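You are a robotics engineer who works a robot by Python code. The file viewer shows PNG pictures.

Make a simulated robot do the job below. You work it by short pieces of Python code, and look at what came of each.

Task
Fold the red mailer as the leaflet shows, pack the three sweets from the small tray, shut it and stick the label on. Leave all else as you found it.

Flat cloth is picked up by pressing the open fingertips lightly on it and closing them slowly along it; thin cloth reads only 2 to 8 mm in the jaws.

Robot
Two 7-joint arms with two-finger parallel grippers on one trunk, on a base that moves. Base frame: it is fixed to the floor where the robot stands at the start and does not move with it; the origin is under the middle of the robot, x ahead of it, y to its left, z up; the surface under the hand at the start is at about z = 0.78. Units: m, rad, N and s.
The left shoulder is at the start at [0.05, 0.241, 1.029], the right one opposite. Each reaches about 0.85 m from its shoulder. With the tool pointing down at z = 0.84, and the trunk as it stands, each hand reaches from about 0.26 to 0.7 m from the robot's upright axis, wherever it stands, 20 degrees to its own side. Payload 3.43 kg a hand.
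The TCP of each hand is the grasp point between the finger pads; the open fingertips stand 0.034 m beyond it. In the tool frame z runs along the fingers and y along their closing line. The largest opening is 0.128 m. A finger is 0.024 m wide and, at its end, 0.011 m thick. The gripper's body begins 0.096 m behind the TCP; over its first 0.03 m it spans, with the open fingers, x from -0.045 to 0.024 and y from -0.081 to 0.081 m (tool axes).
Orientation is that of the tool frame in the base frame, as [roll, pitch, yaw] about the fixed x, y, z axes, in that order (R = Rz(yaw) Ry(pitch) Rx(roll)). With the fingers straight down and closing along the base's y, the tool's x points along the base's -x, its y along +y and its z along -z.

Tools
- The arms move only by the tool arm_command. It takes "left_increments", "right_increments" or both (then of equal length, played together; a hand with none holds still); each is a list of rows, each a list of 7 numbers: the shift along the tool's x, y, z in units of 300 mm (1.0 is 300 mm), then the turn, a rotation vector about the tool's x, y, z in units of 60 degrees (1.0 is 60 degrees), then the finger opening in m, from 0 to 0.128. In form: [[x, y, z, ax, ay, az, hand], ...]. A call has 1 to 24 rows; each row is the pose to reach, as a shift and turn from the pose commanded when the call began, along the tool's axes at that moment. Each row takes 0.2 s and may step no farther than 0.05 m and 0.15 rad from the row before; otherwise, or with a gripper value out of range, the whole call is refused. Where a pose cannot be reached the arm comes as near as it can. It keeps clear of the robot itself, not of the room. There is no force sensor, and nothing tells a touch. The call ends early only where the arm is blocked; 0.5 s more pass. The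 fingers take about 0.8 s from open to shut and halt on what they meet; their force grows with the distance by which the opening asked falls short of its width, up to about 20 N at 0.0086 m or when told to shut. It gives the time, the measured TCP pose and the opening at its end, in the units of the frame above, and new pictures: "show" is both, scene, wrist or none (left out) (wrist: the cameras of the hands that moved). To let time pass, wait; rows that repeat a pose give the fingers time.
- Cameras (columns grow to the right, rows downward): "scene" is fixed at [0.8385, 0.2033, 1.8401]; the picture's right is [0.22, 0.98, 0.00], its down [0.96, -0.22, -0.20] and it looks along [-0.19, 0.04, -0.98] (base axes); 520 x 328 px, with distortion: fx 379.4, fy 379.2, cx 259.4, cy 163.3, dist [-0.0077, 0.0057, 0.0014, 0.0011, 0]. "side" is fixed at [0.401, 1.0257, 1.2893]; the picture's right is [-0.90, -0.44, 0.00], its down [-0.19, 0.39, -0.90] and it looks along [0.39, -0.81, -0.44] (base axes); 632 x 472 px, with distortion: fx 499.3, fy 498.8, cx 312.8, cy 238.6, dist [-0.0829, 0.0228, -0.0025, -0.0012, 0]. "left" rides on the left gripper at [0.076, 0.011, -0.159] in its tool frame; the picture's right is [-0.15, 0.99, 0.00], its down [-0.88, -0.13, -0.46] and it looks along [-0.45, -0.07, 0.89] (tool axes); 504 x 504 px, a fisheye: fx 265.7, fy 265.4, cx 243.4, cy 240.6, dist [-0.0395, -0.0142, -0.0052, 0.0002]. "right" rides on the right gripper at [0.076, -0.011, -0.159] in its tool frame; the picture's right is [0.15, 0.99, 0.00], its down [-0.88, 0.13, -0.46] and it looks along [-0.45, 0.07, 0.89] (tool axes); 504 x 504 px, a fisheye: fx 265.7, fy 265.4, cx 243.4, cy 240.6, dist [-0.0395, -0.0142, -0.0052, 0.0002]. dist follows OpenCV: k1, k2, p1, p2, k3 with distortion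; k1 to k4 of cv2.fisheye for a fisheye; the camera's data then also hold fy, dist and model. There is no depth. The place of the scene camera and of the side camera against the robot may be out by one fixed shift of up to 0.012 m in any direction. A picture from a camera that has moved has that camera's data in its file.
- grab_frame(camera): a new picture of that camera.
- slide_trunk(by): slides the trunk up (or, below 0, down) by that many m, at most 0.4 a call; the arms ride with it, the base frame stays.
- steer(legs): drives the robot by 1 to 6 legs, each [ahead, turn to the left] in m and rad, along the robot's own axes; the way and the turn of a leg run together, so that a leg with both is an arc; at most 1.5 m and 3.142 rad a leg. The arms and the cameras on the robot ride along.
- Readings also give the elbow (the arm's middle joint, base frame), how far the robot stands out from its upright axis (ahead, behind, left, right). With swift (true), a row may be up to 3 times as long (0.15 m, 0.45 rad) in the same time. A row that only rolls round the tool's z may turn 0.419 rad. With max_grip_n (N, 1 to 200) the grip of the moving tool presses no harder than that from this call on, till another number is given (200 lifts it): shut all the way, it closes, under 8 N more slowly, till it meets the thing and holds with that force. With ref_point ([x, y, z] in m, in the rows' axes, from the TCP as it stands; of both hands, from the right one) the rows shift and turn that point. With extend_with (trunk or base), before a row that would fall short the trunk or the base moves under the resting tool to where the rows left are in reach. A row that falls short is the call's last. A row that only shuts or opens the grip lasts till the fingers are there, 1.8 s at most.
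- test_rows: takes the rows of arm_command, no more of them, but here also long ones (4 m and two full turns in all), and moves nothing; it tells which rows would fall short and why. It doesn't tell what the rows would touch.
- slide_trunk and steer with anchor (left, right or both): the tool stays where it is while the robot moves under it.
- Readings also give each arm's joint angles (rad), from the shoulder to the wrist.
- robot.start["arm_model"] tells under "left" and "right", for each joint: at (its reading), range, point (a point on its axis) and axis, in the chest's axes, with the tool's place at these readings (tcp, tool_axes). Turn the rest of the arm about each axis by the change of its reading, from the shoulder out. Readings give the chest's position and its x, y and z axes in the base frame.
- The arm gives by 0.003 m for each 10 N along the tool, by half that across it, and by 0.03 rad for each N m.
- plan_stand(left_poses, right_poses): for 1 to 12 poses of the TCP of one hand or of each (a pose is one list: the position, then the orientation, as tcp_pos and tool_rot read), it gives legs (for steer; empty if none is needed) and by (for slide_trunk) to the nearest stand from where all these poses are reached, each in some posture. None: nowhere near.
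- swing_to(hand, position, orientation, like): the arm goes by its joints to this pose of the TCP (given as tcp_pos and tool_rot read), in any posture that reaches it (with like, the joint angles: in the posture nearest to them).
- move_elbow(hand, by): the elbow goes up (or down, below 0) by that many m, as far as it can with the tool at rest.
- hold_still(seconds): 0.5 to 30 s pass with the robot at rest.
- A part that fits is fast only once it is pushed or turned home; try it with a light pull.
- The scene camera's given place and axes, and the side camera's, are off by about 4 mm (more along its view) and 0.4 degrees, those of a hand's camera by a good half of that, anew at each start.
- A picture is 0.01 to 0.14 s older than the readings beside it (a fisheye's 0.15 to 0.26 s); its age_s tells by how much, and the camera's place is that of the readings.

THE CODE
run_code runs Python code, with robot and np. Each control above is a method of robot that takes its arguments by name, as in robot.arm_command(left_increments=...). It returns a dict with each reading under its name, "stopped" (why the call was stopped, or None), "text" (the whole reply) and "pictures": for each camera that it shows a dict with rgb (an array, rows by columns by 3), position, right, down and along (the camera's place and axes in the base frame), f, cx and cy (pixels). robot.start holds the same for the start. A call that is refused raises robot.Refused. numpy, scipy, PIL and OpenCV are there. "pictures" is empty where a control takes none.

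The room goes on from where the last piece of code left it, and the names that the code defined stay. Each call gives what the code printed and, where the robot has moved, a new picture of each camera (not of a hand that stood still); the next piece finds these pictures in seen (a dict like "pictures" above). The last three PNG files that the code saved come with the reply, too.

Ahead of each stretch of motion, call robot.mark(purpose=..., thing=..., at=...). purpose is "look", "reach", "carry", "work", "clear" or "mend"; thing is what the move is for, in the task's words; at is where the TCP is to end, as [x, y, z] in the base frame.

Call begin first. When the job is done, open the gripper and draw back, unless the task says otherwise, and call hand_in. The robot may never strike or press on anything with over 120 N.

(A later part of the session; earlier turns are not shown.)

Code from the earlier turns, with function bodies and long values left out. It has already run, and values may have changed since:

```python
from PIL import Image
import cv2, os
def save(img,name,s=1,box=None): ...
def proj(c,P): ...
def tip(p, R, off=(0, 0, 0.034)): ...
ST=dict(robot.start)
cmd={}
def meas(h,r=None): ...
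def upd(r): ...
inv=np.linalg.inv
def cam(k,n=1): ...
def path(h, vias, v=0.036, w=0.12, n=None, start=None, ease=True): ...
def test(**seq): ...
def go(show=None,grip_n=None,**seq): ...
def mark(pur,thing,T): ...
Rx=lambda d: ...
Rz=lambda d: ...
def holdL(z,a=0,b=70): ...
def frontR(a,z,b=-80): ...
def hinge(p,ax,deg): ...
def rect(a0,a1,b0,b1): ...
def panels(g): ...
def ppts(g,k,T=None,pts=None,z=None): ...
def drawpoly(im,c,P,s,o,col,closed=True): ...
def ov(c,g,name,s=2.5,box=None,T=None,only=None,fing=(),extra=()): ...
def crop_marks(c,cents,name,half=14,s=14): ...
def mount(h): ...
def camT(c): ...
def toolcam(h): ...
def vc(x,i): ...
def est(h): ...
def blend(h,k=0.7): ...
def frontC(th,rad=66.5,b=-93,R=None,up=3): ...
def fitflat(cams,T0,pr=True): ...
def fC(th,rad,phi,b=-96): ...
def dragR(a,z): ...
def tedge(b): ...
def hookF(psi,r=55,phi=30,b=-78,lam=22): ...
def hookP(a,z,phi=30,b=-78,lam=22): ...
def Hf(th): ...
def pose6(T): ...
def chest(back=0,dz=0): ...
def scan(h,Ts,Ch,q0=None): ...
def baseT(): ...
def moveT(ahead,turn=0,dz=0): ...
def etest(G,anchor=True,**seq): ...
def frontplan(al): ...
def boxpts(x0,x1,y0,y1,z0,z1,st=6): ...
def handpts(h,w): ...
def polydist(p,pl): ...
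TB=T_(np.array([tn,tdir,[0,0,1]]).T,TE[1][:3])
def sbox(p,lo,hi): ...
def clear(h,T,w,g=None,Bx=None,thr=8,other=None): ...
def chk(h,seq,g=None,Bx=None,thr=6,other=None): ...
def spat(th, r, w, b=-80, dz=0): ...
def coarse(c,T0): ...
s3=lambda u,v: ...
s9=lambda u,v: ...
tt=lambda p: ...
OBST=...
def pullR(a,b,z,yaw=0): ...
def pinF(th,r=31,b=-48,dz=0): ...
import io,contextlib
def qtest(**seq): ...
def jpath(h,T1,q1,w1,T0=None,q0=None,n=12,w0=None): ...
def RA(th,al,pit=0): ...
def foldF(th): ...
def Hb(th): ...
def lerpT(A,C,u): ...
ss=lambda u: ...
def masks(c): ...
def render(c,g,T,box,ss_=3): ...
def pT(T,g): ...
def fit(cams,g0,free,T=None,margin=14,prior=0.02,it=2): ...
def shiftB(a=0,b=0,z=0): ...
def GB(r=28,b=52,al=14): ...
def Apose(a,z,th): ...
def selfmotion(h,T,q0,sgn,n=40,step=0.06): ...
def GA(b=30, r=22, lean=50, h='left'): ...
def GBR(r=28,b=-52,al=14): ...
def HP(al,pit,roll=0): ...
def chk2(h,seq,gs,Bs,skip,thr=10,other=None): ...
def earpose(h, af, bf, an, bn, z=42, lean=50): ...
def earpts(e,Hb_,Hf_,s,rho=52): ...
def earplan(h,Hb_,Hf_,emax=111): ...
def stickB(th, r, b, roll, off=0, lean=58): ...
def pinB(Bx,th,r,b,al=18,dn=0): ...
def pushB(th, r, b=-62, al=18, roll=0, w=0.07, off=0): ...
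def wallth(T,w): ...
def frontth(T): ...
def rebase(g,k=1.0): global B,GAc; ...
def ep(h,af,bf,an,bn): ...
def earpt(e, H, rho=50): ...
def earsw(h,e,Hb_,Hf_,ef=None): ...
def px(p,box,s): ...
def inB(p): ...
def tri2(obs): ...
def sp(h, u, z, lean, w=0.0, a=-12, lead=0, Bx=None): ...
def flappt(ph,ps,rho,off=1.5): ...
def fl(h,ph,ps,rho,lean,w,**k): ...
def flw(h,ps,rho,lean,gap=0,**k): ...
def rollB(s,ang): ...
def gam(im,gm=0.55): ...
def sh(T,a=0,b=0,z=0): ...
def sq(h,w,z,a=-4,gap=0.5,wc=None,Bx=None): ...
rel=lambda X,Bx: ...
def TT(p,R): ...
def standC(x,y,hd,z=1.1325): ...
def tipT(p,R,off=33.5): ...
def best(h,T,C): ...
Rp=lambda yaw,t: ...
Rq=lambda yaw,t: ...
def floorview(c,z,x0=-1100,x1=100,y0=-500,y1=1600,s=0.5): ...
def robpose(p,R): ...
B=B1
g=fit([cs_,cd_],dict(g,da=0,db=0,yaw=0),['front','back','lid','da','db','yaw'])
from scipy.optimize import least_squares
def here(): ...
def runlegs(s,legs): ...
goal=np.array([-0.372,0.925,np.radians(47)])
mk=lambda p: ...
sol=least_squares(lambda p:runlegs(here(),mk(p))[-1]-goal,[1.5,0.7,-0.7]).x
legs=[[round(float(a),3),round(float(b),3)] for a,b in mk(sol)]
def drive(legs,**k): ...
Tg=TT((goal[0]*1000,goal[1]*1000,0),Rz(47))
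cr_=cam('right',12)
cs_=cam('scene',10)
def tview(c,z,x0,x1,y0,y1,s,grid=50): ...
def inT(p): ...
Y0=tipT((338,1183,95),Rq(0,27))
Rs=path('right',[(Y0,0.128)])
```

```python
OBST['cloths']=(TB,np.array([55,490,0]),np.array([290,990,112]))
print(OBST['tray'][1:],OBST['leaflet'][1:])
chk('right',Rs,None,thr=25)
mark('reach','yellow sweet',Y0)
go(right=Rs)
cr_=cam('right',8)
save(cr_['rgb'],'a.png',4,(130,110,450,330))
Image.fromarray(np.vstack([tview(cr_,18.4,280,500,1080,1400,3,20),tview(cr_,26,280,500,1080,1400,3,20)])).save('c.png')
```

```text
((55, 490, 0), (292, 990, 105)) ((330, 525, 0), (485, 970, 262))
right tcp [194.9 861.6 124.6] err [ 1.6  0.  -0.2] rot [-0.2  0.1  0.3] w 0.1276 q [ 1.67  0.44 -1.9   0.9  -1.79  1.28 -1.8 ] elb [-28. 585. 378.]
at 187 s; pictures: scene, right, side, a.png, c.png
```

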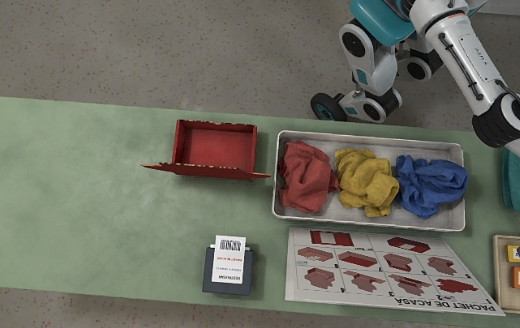

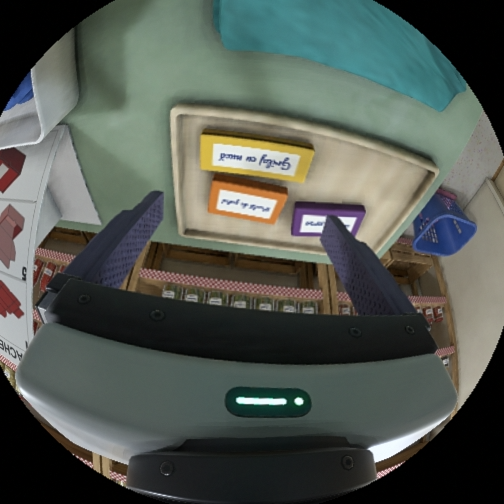

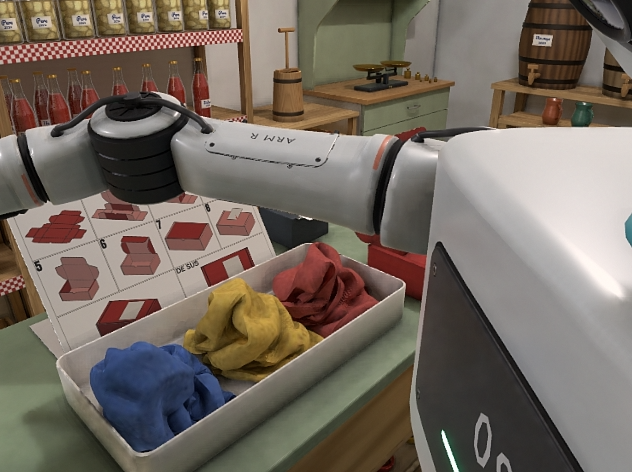

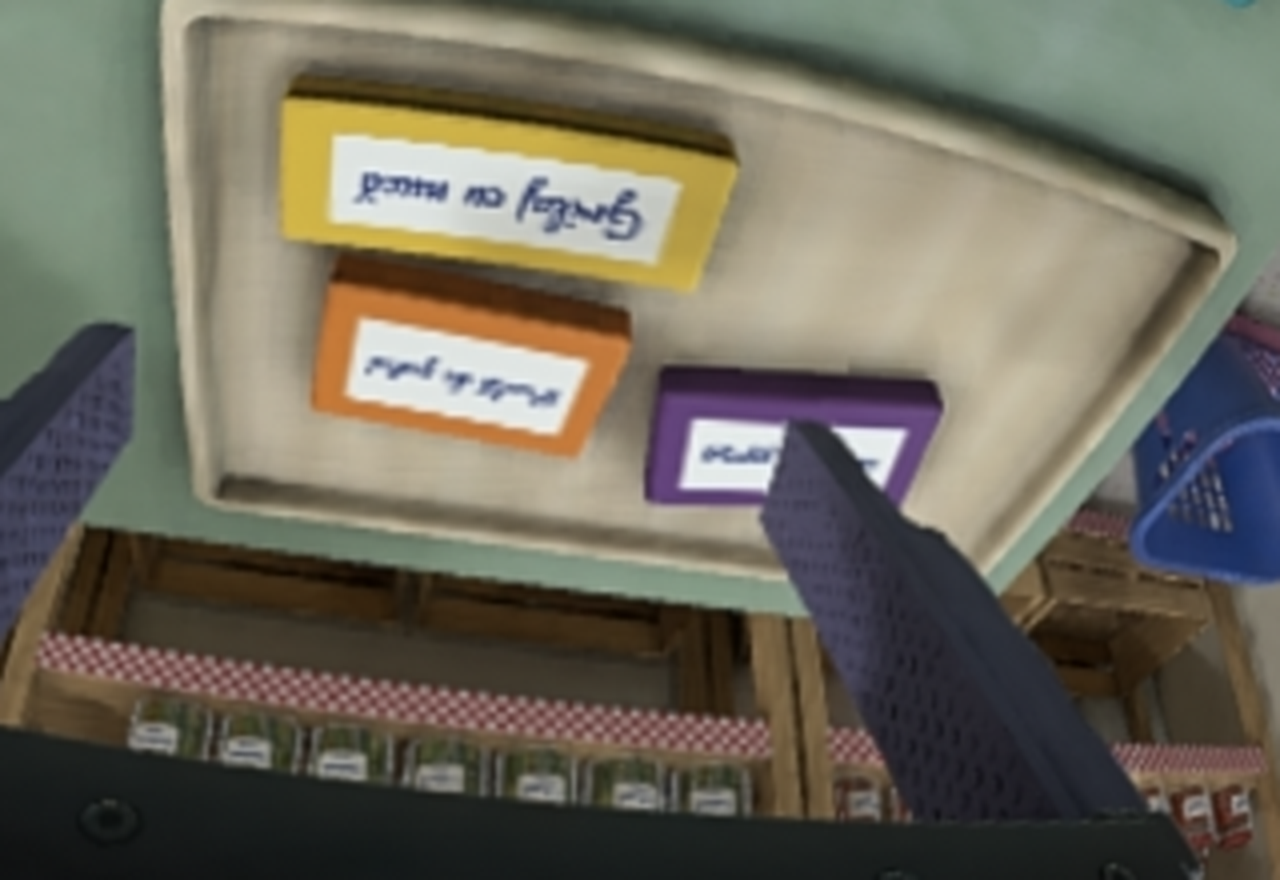

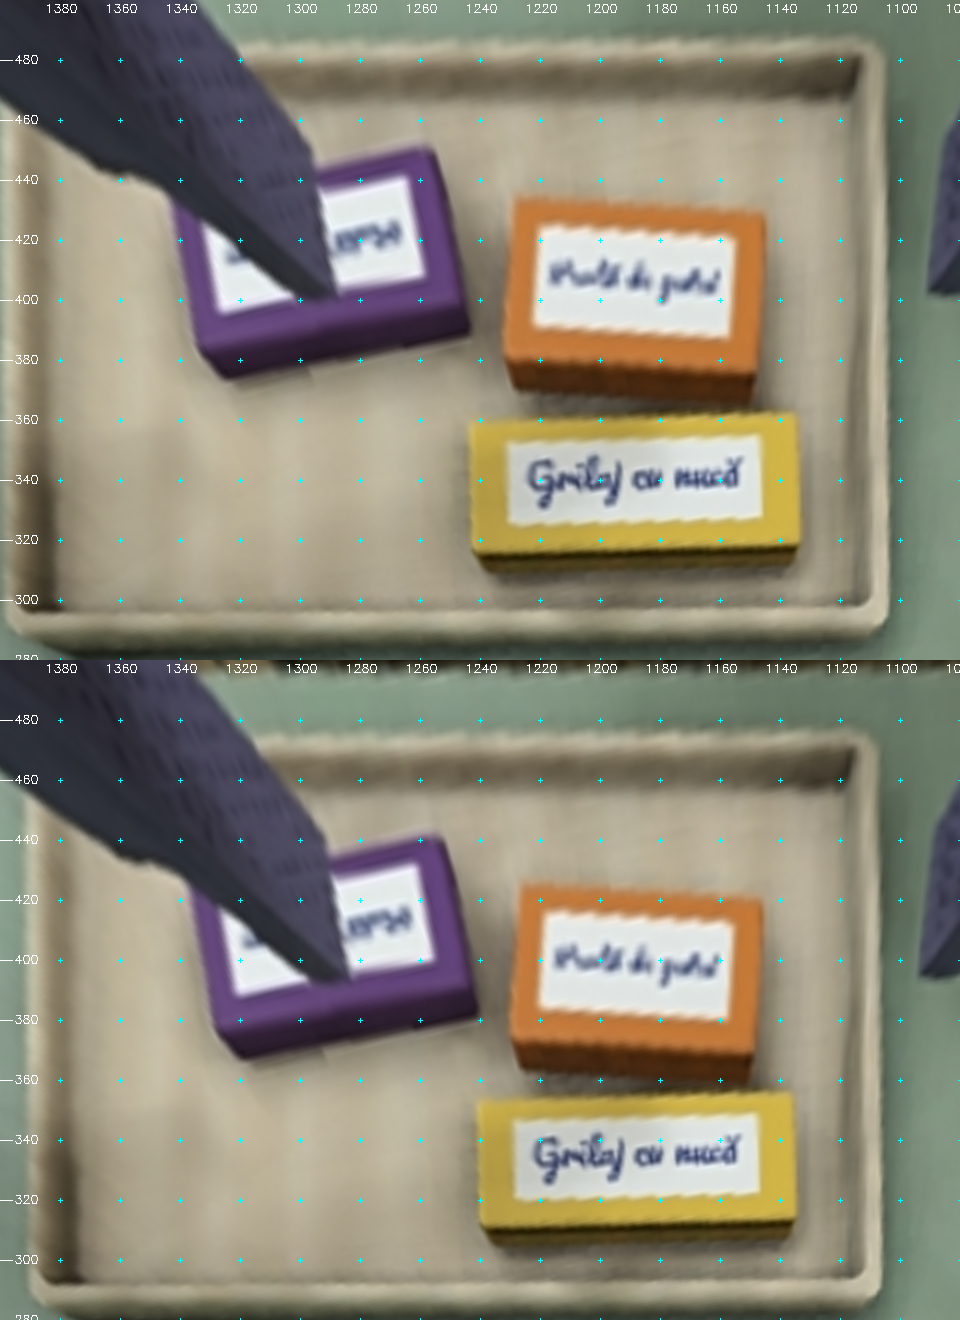

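```python
def tB(p,R): return B@tip(p,R,(0,0,0.0335))
YG=tipT((347,1189.5,12.5),Rq(1.6,27))
YP=tB((-36+8,20,11),Rq(0,27))
vias=[(tipT((340,1185,70),Rq(1.6,27)),0),(tipT((320,1090,160),Rq(-8,27)),0),(tipT((280,800,185),Rq(-25,27)),0),(tipT((170,520,170),Rq(-18,27)),0),(tB((-26,30,112),Rq(0,27)),0)]
C=path('right',vias,start=(YG,0),v=0.044)+path('right',[(YP,0)],start=vias[-1],v=0.025)
test(right=[(YG,0)]+C)
Ch=chest();o=scan('right',[T for T,w in C],Ch)
for (q,e,P) in o[::3]: print(np.round(q,2),round(e,4),tt((Ch@np.r_[P[3],1])[:3]))
chk('right',[(T,0.11) for T,w in C[4:]],g,thr=14)
```

```text
TEST 32 right hand would fall short: row 17, 18, 19, 20, 21, 22, 23, 24 (row 17: joint 2, 6 at its end (1 is at the shoulder); short by 0.032 m and 0.052 rad; another posture of the arm reaches the last pose; with extend_with the robot looks for a place from which the rows are in reach)
[ 1.57  0.41 -1.91  0.82 -1.8   1.18 -1.82] 0.0 [ 98. 919. 349.]
[ 1.75  0.55 -1.9   1.08 -1.79  1.36 -1.7 ] 0.0 [113. 876. 397.]
[ 1.91  0.82 -1.92  1.45 -1.81  1.51 -1.54] 0.0 [124. 789. 422.]
[ 2.04  1.18 -1.95  1.78 -1.86  1.65 -1.47] 0.0 [110. 678. 410.]
[ 2.27  1.61 -2.01  2.02 -1.97  1.84 -1.59] 0.0 [ 55. 573. 351.]
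[ 1.65  2.11 -1.37  2.2  -1.9   1.67 -1.92] 0.0 [-73. 485. 348.]
[ 1.93  2.49 -1.4   2.19 -1.93  1.7  -2.43] 0.0 [-180.  477.  276.]
[ 2.26  2.57 -1.29  1.97 -2.07  1.93 -3.  ] 0.0174 [-176.  508.  199.]
[ 2.06  2.57 -1.34  1.78 -2.04  1.78 -3.  ] 0.088 [-194.  489.  240.]
[ 0.77  2.57 -2.09  1.89 -1.39  0.01 -3.  ] 0.0696 [-168.  520.  528.]
[ 1.05  2.57 -2.19  1.79 -1.55  0.12 -3.  ] 0.057 [-197.  490.  470.]
5 f+/leaflet:12
6 f+/leaflet:1.6
7 f+/leaflet:6.5
23 f+/feL:9.9 f+/oL:13.8 f+/iL:6.8
24 f+/feL:12.2 f+/iL:9.2
25 f+/front:5.5 f+/feL:7.4 f+/oL:11.4 f+/iL:4.4 f-/front:5.5
26 f+/table:5.1 f+/floor:2.1 f+/front:-1 f+/feL:9 f+/oL:13 f+/iL:6 f-/table:5.1 f-/floor:2.1 f-/front:-1
at 187 s; pictures: scene, side
```

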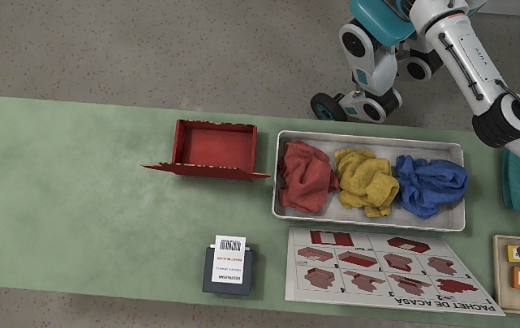

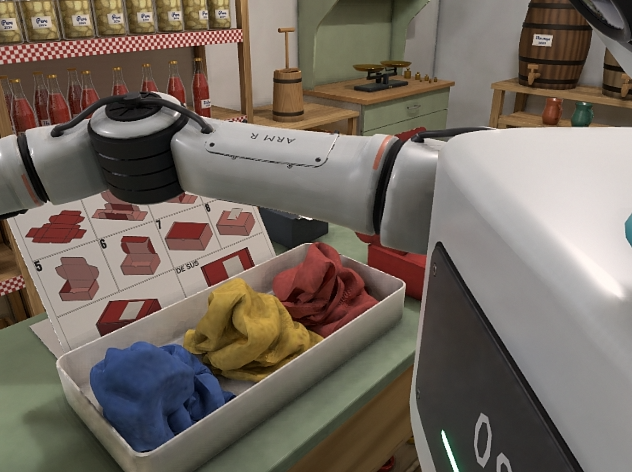

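```python
for t in(16,19,22):
    print('pick',t,qtest(right=[(tipT((345,1189.5,60),Rq(1.6,t)),0.1),(tipT((345,1189.5,11),Rq(1.6,t)),0.1)]))
for t,tp in((19,19),(19,15),(19,10),(22,12)):
    YG=tipT((345,1189.5,11),Rq(1.6,t));YP=tB((42,-18,10),Rq(0,tp))
    vias=[(tipT((335,1185,70),Rq(1.6,t)),0),(tipT((280,1090,160),Rq(-10,t)),0),(tipT((240,800,185),Rq(-40,t)),0),(tipT((150,480,165),Rq(-25,tp)),0),(tB((20,-12,108),Rq(0,tp)),0)]
    C=path('right',vias,start=(YG,0),v=0.044)+path('right',[(YP,0)],start=vias[-1],v=0.025)
    print(t,tp,qtest(right=C))
    o=scan('right',[T for T,w in C],Ch);print(np.round(o[-6][0],2),np.round(o[-1][0],2))
```

```text
pick 16 right hand would fall short: row 2 (row 2: the arm is stretched; short by 0.012 m and 0.0 rad; the last pose is in reach with the trunk moved by -0.05 m; with extend_with the robot looks for a place from which the rows are in reach)
pick 19 every row is in reach
pick 22 every row is in reach
19 19 right hand would fall short: row 18, 19, 20, 21, 22, 23, 24 (row 18: joint 2, 7 at its end (1 is at the shoulder); short by 0.024 m and 0.052 rad; another posture of the arm reaches the last pose; with extend_with the robot looks for a place from which the rows are in reach)
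[ 1.12  2.57 -1.73  1.49 -1.41  0.85 -3.  ] [ 1.12  2.44 -2.17  1.41 -1.39  0.46 -3.  ]
19 15 right hand would fall short: row 18, 19, 20, 21, 22, 23, 24 (row 18: joint 2, 7 at its end (1 is at the shoulder); short by 0.014 m and 0.035 rad; another posture of the arm reaches the last pose; with extend_with the robot looks for a place from which the rows are in reach)
[ 1.45  2.57 -1.61  1.45 -1.67  1.16 -3.  ] [ 1.4   2.57 -1.99  1.38 -1.68  0.83 -3.  ]
19 10 right hand would fall short: row 18, 19, 20, 21, 22, 23, 24 (row 18: joint 7 at its end (1 is at the shoulder); short by 0.015 m and 0.052 rad; another posture of the arm reaches the last pose; with extend_with the robot looks for a place from which the rows are in reach)
[ 1.32  2.57 -1.63  1.37 -1.46  1.19 -3.  ] [ 1.27  2.44 -2.03  1.31 -1.46  0.82 -3.  ]
22 12 right hand would fall short: row 18, 19, 20, 21, 22, 23, 24 (row 18: joint 7 at its end (1 is at the shoulder); short by 0.014 m and 0.035 rad; another posture of the arm reaches the last pose; with extend_with the robot looks for a place from which the rows are in reach)
[ 1.17  2.56 -1.72  1.41 -1.37  0.99 -3.  ] [ 1.16  2.42 -2.11  1.35 -1.37  0.66 -3.  ]
at 187 s; pictures: scene, side
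```

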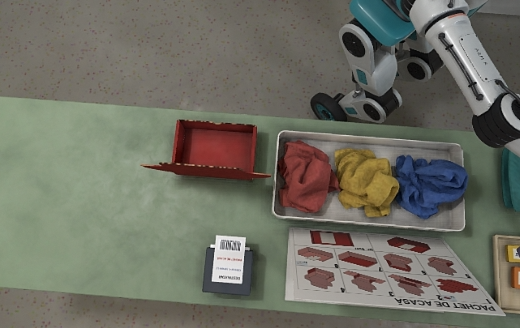

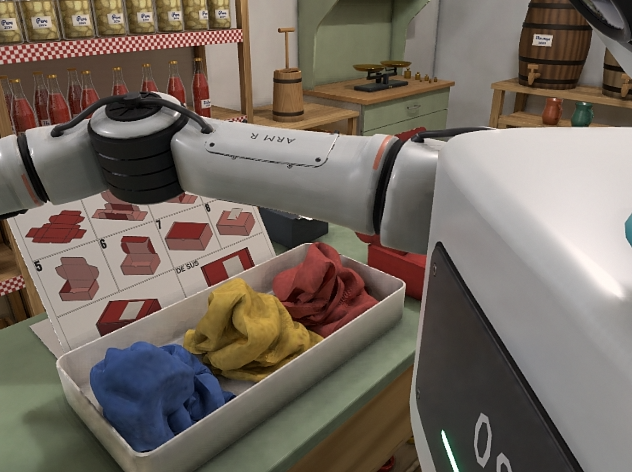

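```python
for tr in(-25,-33,-40):
    G=moveT(0,np.radians(tr));Tc=G@tipT((270,1140,170),Rq(0,20))
    C=path('right',[(tipT((150,500,165),Rq(-12,20)),0),(tB((-22,24,108),Rq(0,20)),0),(tB((-24,20,10),Rq(0,20)),0)],start=(Tc,0),v=0.044)
    with contextlib.redirect_stdout(io.StringIO()): r=etest(G,anchor=False,right=[(Tc,0)]+C)
    o=scan('right',[Tc]+[T for T,w in C],G@Ch);print(tr,r['text'][:150],np.round(o[-4][0],2),np.round(o[-1][0],2))
Rs=path('right',[(tipT((341,1189.5,36),Rq(1.6,20.5)),0.123)],v=0.025)
test(right=Rs+[(tipT((345.5,1189.5,11),Rq(1.6,20.5)),0.123)])
mark('reach','yellow sweet',Rs[-1][0])
go(right=Rs)
cr_=cam('right',6)
def fingbox(h,z): 
    M=meas(h);w=ST[h+'_gripper_width']/2;out=[]
    for sg in(1,-1):
        P=(np.array([(xx,sg*(w+yy),.0335,1) for xx,yy in((-.012,0),(.012,0),(.012,.011),(-.012,.011))])@M.T)[:,:3];P[:,2]=TB[2,3]+z/1000;out.append(P)
    return out
ov(cr_,None,'a.png',4,(100,110,420,300),fing=['right'],extra=fingbox('right',17))
Image.fromarray(tview(cr_,17.5,280,460,1090,1350,4,20)).save('c.png')
```

```text
-25 right hand would fall short: row 15, 16, 17, 18, 19, 20 (row 15: joint 7 at its end (1 is at the shoulder); short by 0.015 m and 0.017 rad; another po [ 1.55  2.12 -1.59  1.78 -1.68  1.19 -3.  ] [ 1.37  2.06 -1.8   1.72 -1.65  0.81 -3.  ]
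-33 right hand would fall short: row 14, 15, 16, 17, 18 (row 14: joint 7 at its end (1 is at the shoulder); short by 0.024 m and 0.035 rad; another postur [ 1.16  1.92 -1.33  1.72 -1.55  1.06 -3.  ] [ 1.08  1.85 -1.52  1.66 -1.57  0.78 -3.  ]
-40 right hand would fall short: row 12, 13, 14, 15, 16 (row 12: joint 7 at its end (1 is at the shoulder); short by 0.018 m and 0.035 rad; another postur [ 0.94  1.72 -1.06  1.65 -1.57  1.11 -3.  ] [ 0.56  1.68 -0.95  1.6  -1.57  0.83 -3.  ]
TEST 4 every row is in reach
right tcp [200.9 866.3  67.8] err [ 1.2 -1.4  0.4] rot [ 0.1 -0.1  0.1] w 0.123 q [ 1.54  0.34 -1.84  0.61 -1.69  1.22 -2.01] elb [-41. 614. 340.]
at 188 s; pictures: scene, right, side, a.png, c.png
```

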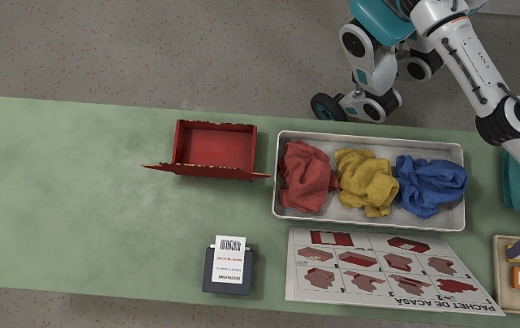

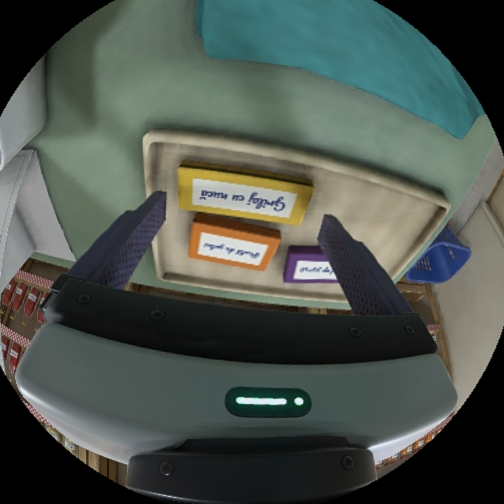

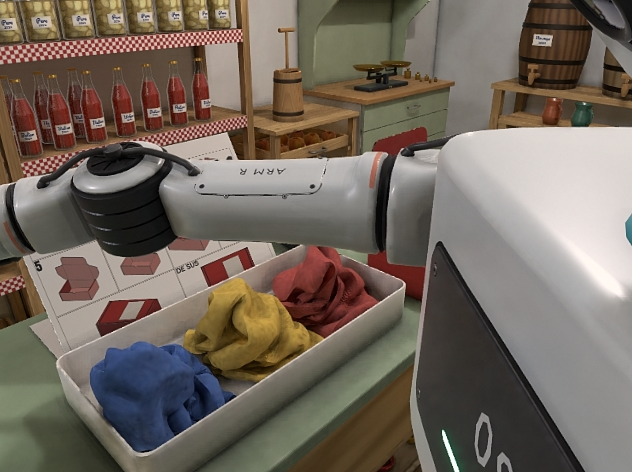

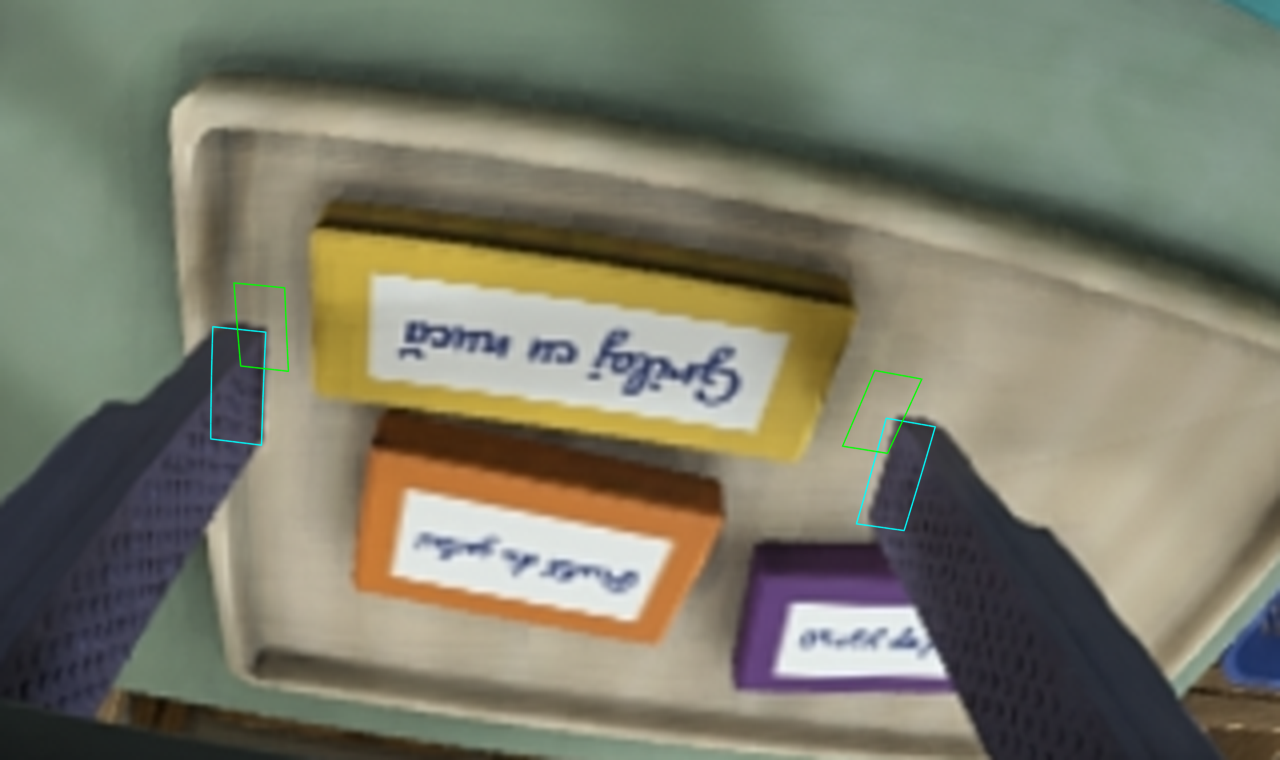

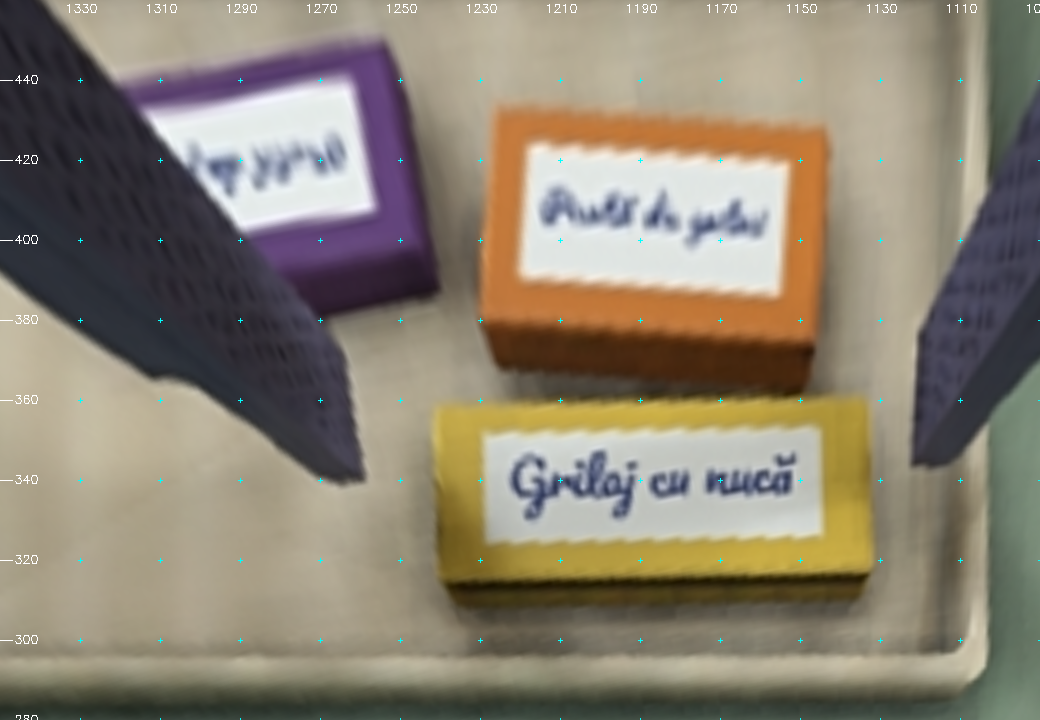

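```python
for tr in(-35,-47,-58):
  for yw in(-4,-8,-14):
    G=moveT(0,np.radians(tr));Tc=G@tipT((270,1140,170),Rq(0,20))
    C=path('right',[(tipT((150,500,165),Rq(-15,20)),0),(tB((-22,24,108),Rq(yw,20)),0),(tB((-24,22,10),Rq(yw,20)),0)],start=(Tc,0),v=0.044)
    with contextlib.redirect_stdout(io.StringIO()): r=etest(G,anchor=False,right=[(Tc,0)]+C)
    print(tr,yw,len(C),r['text'][:170])
```

```text
-35 -4 17 right hand would fall short: row 14, 15, 16 (row 14: joint 7 at its end (1 is at the shoulder); short by 0.007 m and 0.017 rad; another posture of the arm reaches the las
-35 -8 17 every row is in reach
-35 -14 17 every row is in reach
-47 -4 16 every row is in reach
-47 -8 16 every row is in reach
-47 -14 16 every row is in reach
-58 -4 19 right hand would fall short: row 16, 17, 18, 19, 20 (row 16: joint 7 at its end (1 is at the shoulder); short by 0.004 m and 0.0 rad; another posture of the arm reaches t
-58 -8 19 every row is in reach
-58 -14 19 every row is in reach
at 188 s; pictures: scene, side
```

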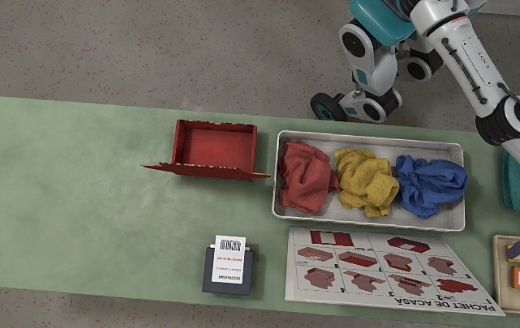

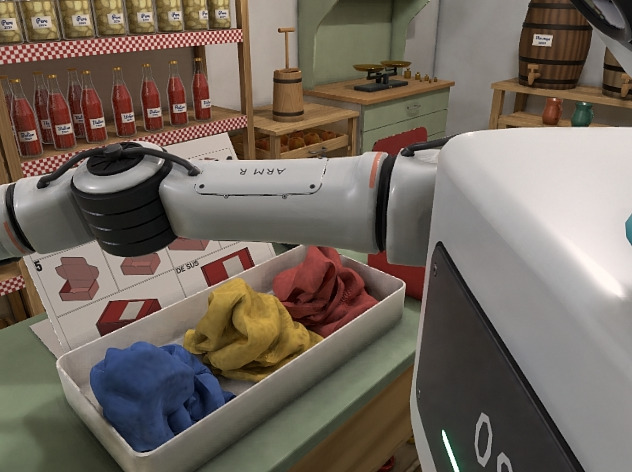

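```python
YG=tipT((344,1189,11),Rq(1.6,20.5))
Rs=path('right',[(YG,0.123)],n=3)+[(YG,0.102)]
mark('reach','yellow sweet',YG)
go(right=Rs)
cr_=cam('right',4);save(cr_['rgb'],'a.png',4,(100,130,420,300))
print(inT(meas('right')[:3,3]),inT(YG[:3,3]))
```

```text
right tcp [202.9 868.3  42.3] err [ 0.1  1.1 -0.1] rot [ 0.1 -0.1  0.1] w 0.1095 q [ 1.48  0.31 -1.83  0.53 -1.69  1.17 -2.04] elb [-46. 621. 323.]
[ 332.4 1189.8   42.3] [ 332.3 1188.7   42.4]
at 190 s; pictures: scene, right, side, a.png
```

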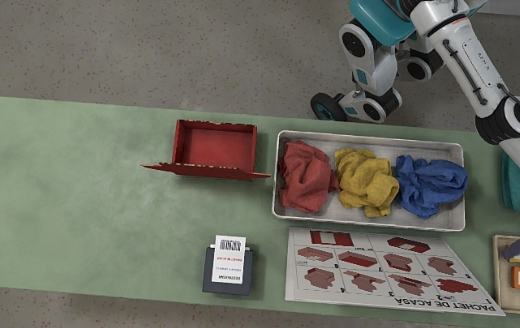

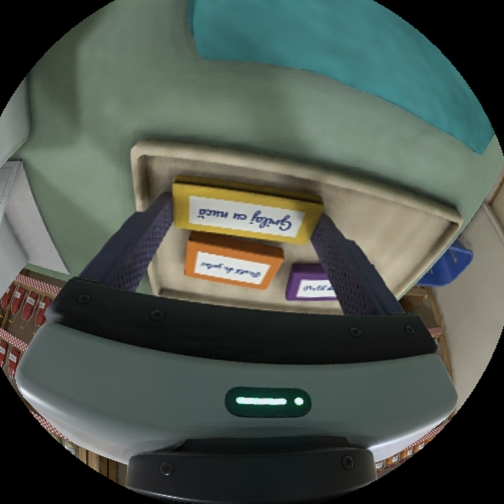

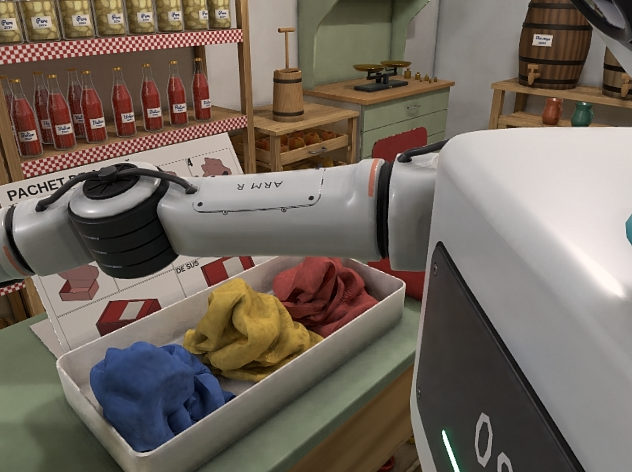

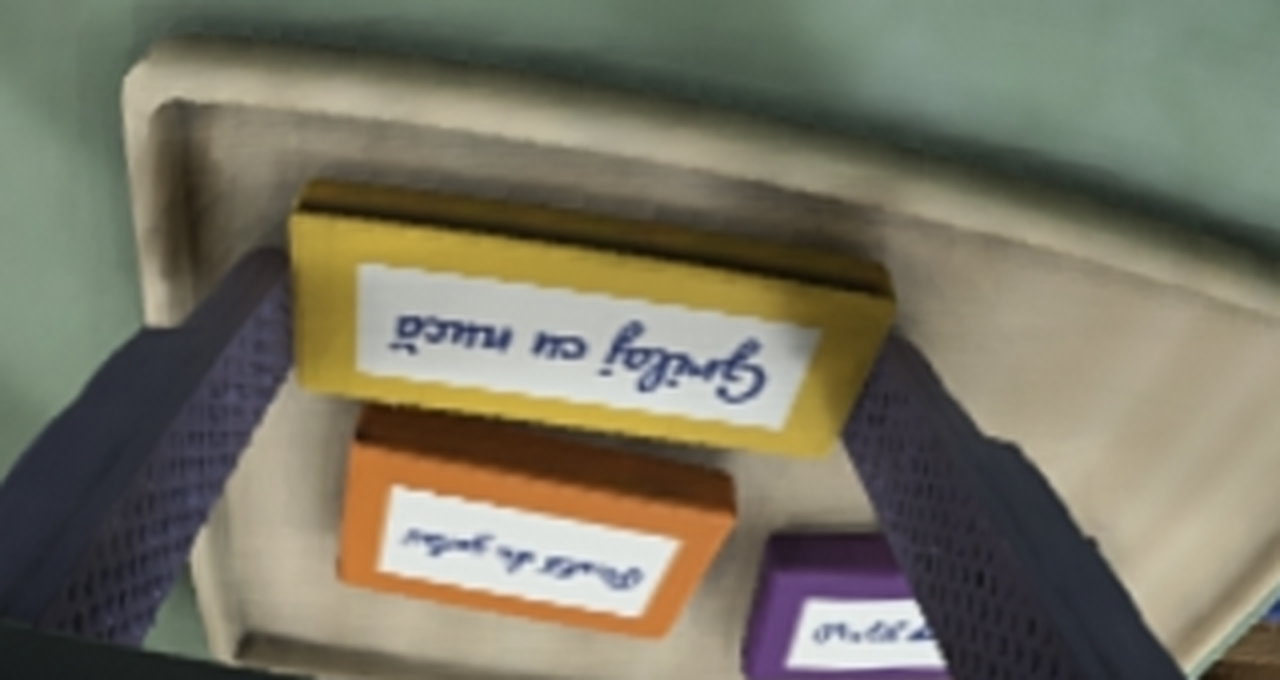

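```python
G=moveT(0,np.radians(-47));Tc=inv(G)@tipT((135,565,165),Rq(-22,20.5));print(inT(Tc[:3,3]))
Rs=path('right',[(tipT((336,1187,55),Rq(2,20.5)),0.102),(tipT((300,1150,125),Rq(10,20.5)),0.102),(Tc,0.102)],v=0.034)
r=test(right=Rs);assert 'every' in r['text'];chk('right',Rs[2:],None,thr=20)
mark('carry','yellow sweet',tB((-26,22,9),Rq(-4,20.5)))
go(right=Rs)
assert ST['right_gripper_width']>0.107
drive([[0.0,-0.82]])
Rs=path('right',[(tB((-22,60,135),Rq(-10,20.5)),0.102),(tB((-26,21,92),Rq(-4,20.5)),0.102)],v=0.034)
r=test(right=Rs+[(tB((-26,21,9),Rq(-4,20.5)),0.102)]);chk('right',[(T,0.11) for T,w in Rs],g,thr=15)
```

```text
[ 206.9 1052.   196.4]
TEST 9 every row is in reach
right tcp [ 76.7 730.3 197.7] err [-1.4  0.4  1.3] rot [ 0.  -0.4 -0. ] w 0.1095 q [ 1.94  1.06 -1.83  1.86 -1.72  1.44 -1.95] elb [ -4. 392. 409.]
t: 194.7
left_tcp_pos: [0.7412, 0.9184, 0.9886]
left_tool_rot: [3.141, 0.209, 2.837]
left_gripper_width: 0.0301
left_joint angles: [1.527, 0.925, -1.227, 2.107, -1.628, 1.77, -1.988]
left_elbow: [0.6567, 1.2197, 1.1352]
right_tcp_pos: [0.6606, 0.3657, 0.976]
right_tool_rot: [-3.138, 0.362, 2.45]
right_gripper_width: 0.1095
right_joint angles: [1.934, 1.054, -1.827, 1.857, -1.719, 1.443, -1.955]
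ri
left ride err [-1.3 -3.7  1. ]
right ride err [-4.4 -2.3 -0.6]
at [-3.860e+02  9.075e+02  1.000e-01]
TEST 10 every row is in reach
at 195 s; pictures: scene, right, left, side
```

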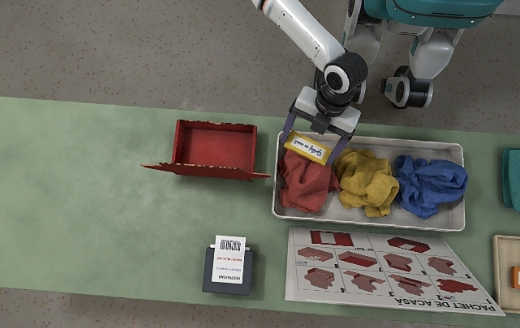

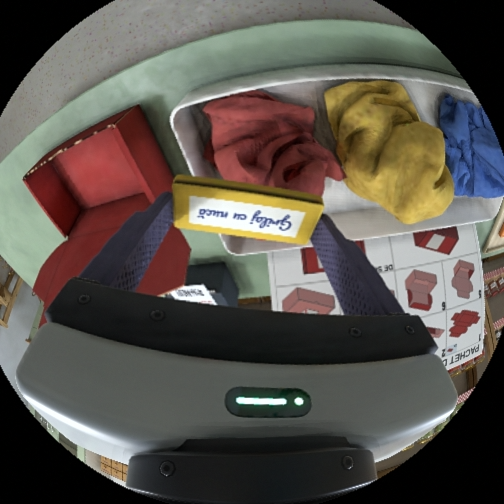

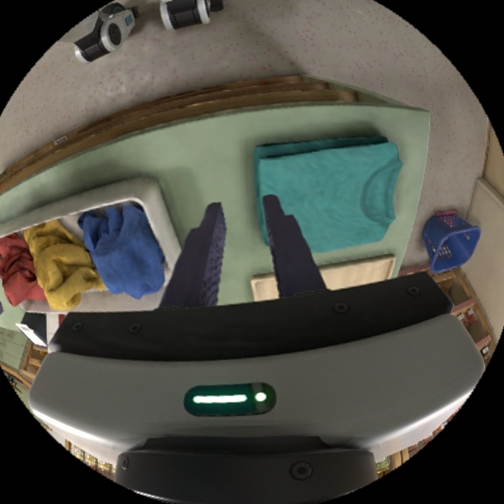

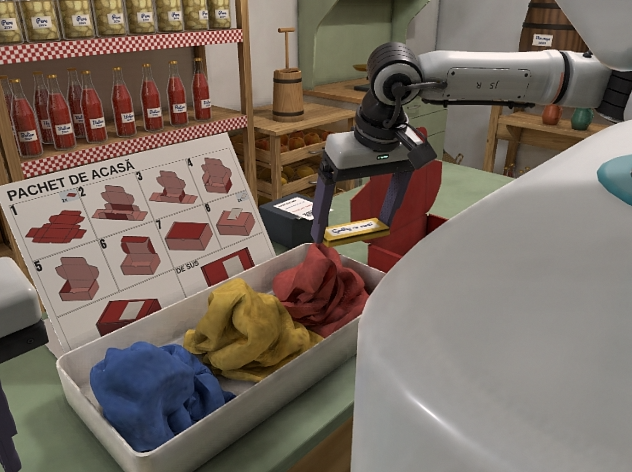

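```python
go(right=Rs)
cr_=cam('right',4);cs_=cam('scene',3)
g1=fit([cr_],dict(g,da=0,db=0,yaw=0),['da','db','yaw'])
ov(cr_,g1,'a.png',3,(70,80,430,330),T=pT(B,g1),fing=['right'],only=['front','oL','oR','iL','iR','back']);ov(cs_,g,'b.png',5,(130,70,300,200),fing=['right'],only=['front','oL','oR'])
```

```text
right tcp [-37.4  21.8 123.3] err [ 0.3  0.  -0.1] rot [-0.1  0.1 -0.2] w 0.1095 q [ 1.78  1.48 -1.82  1.54 -1.6   1.17 -3.  ] elb [-417.   29.  358.]
{'da': -0.3, 'db': 4.0, 'yaw': 0.6}
at 197 s; pictures: scene, right, side, a.png, b.png
```

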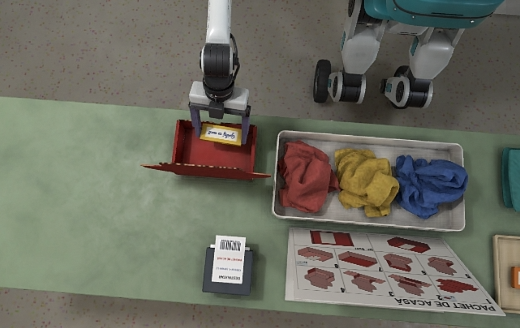

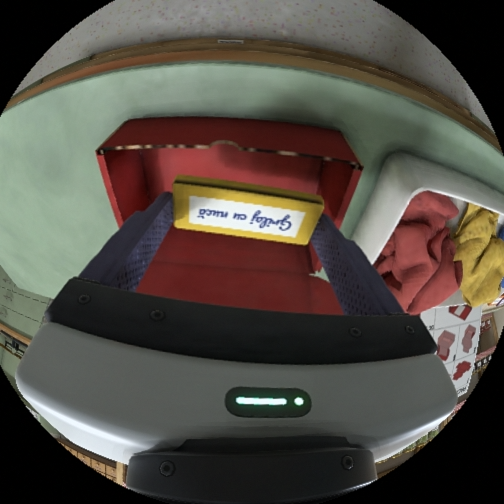

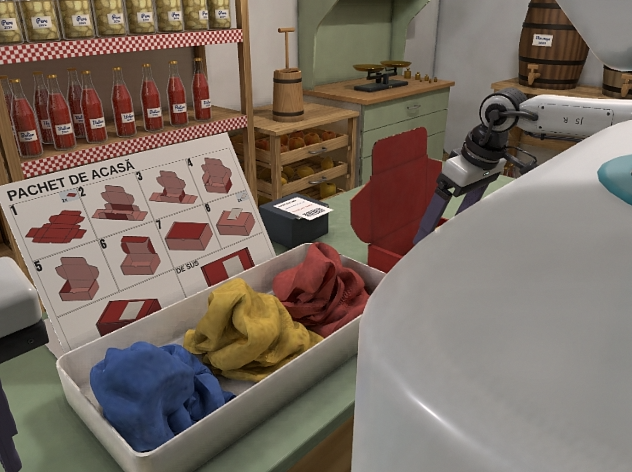

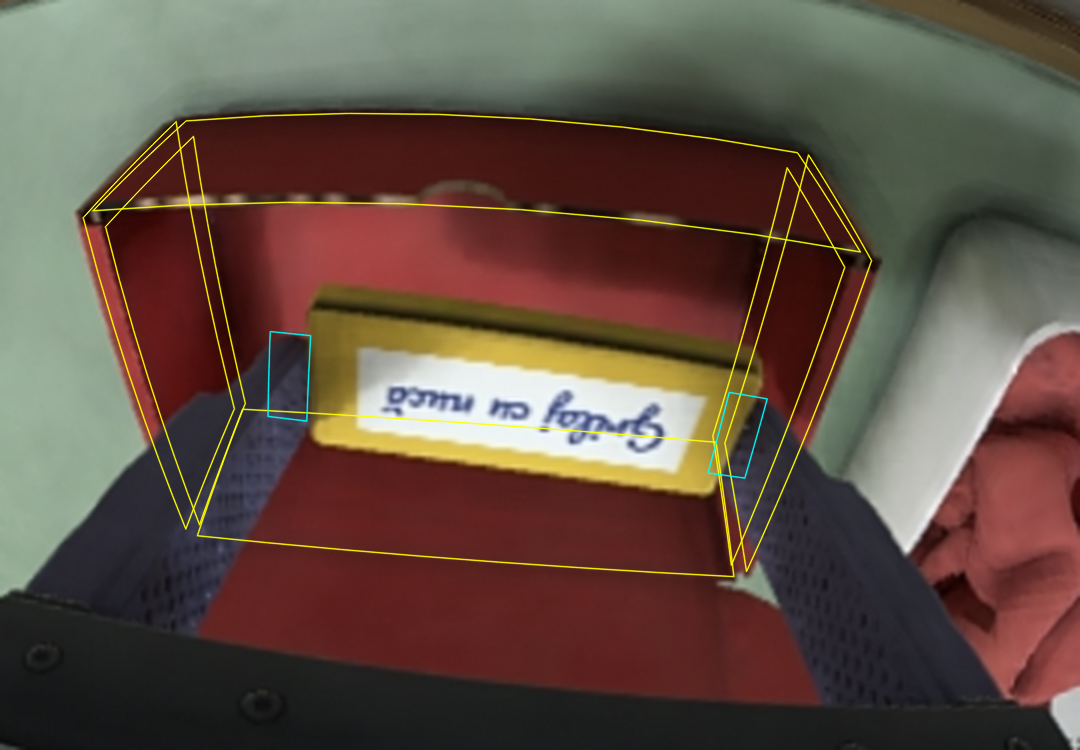

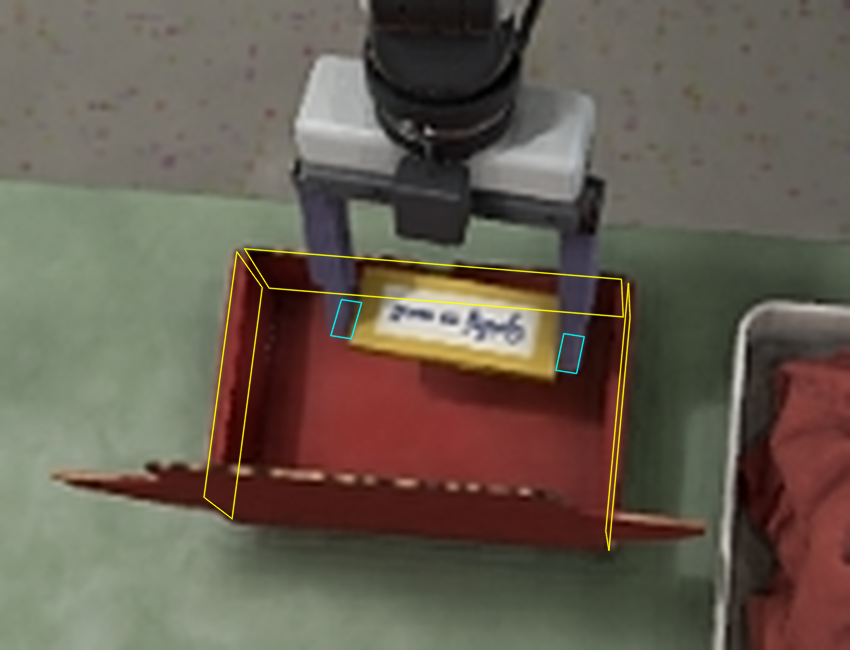

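```python
YP=tB((-24.5,20,8.5),Rq(-4,20.5))
Rs=path('right',[(YP,0.102)],v=0.02)+[(YP,0.117)]
go(right=Rs)
cr_=cam('right',3);save(cr_['rgb'],'a.png',3,(40,60,460,330))
```

```text
right tcp [-35.4  19.7  40.5] err [ 0.8 -1.1  0.6] rot [-0.1 -0.  -0.4] w 0.1175 q [ 1.58  1.43 -1.9   1.48 -1.59  0.9  -3.  ] elb [-406.   34.  353.]
at 199 s; pictures: scene, right, side, a.png
```

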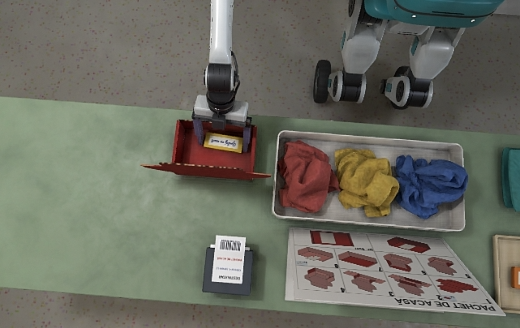

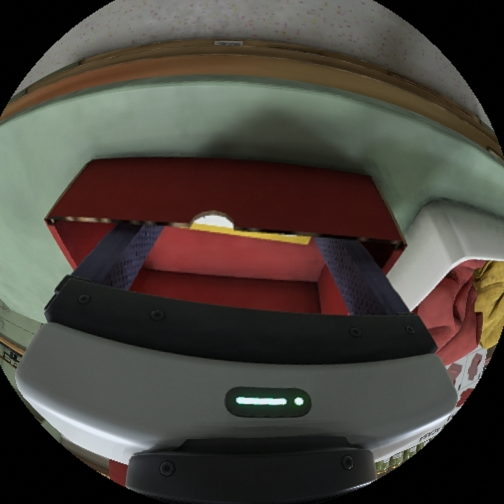

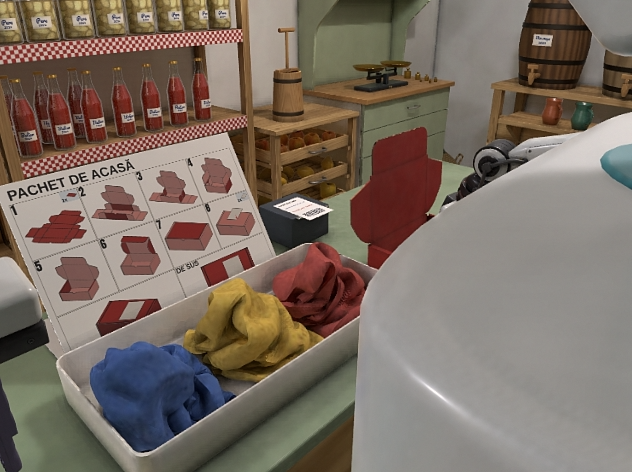

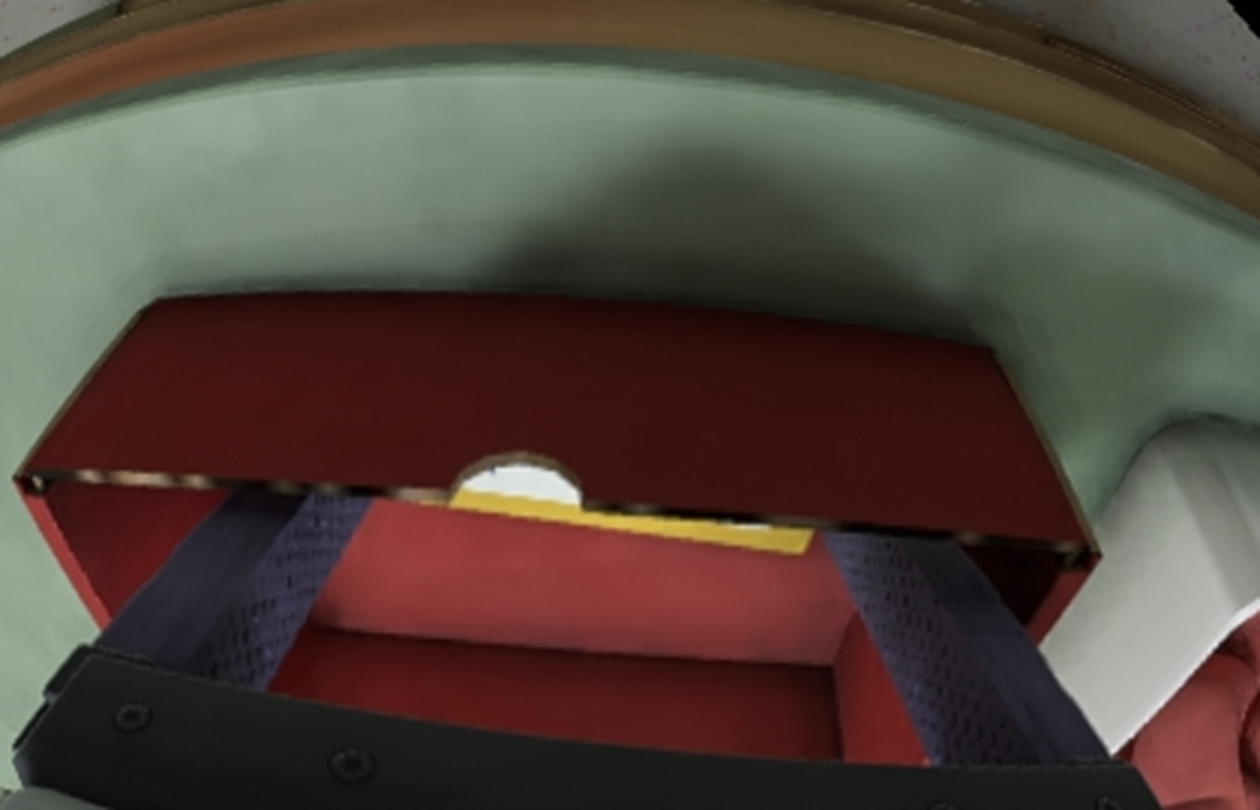

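```python
Ch=chest()
for tr in(48,53):
    G=moveT(0,np.radians(tr));Tc=tipT((135,565,165),Rq(-35,30))
    O0=tipT((400,1187,70),Rq(-4,37));O1=tipT((426,1187,14),Rq(-4,37));O2=tipT((410,1184,14),Rq(-4,37))
    C=[(G@Tc,0),(O0,0),(O1,0),(O2,0)]+path('right',[(tipT((370,1170,90),Rq(-6,37)),0),(tipT((270,1020,180),Rq(-35,37)),0),(tipT((200,680,200),Rq(-70,37)),0),(tB((-8,-10,135),Rq(-90,37)),0),(tB((0,-70,90),Rq(-90,37)),0),(tB((0,-80,11),Rq(-90,37)),0)],start=(O2,0),v=0.046,n=20)
    with contextlib.redirect_stdout(io.StringIO()): r=etest(G,anchor=False,right=C)
    print(tr,inT((G@Tc)[:3,3]),len(C),r['text'][:200]);o=scan('right',[T for T,w in C],G@Ch);print(np.round(o[2][0],2),np.round(o[-4][0],2),np.round(o[-1][0],2))
chk('right',[(T,0.085) for T,w in C[6:]],g,thr=14)
```

```text
48 [ 200.8 1061.7  194. ] 36 right hand would fall short: row 2, 13, 14, 15, 16, 17, 18, 19, 20, 21, 22, 23, 24 (row 2: the arm is stretched; short by 0.01 m and 0.017 rad; another posture of the arm reaches the last pose; with e
[ 1.36  0.09 -1.83  0.03 -1.88  0.97 -2.05] [ 2.05  1.73 -1.58  0.03 -2.51  1.34 -2.27] [ 2.58  1.84 -2.16  0.03 -2.5   1.15 -2.18]
53 [ 185.2 1112.3  194. ] 36 right hand would fall short: row 12, 13, 14, 15, 16, 17, 18, 19, 20, 21, 22, 23, 24 (row 12: joint 3, 6 at its end (1 is at the shoulder); short by 0.017 m and 0.035 rad; another posture of the arm re
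[ 1.4   0.41 -1.78  0.51 -2.05  1.06 -1.8 ] [ 2.27  2.57 -1.43  1.46 -2.86  1.69 -2.1 ] [ 1.59  2.47 -2.01  1.34 -2.19  1.11 -1.48]
19 f+/wL:12.4
23 body/tuck:12.3
24 body/tuck:7.7
25 body/lid:2.2 body/tuck:2.6
26 f+/lid:13.5 body/lid:-1.4 body/tuck:-0.3
27 f+/lid:11.5 body/lid:-1.4 body/tuck:2.5
28 f+/back:10.7 f+/lid:9.4 f+/beR:13.5 f+/iR:10.5 f-/front:9 f-/feR:13.5 f-/iR:10.5 body/lid:-1.5 body/tuck:2.8
29 f+/table:3.4 f+/floor:0.4 f+/back:9.1 f+/lid:6.9 f+/beR:12.1 f+/iR:9.1 f-/table:3.4 f-/floor:0.4 f-/front:8.1 f-/feR:12.1 f-/iR:9.1 body/lid:-1.5
at 199 s; pictures: scene, side
```

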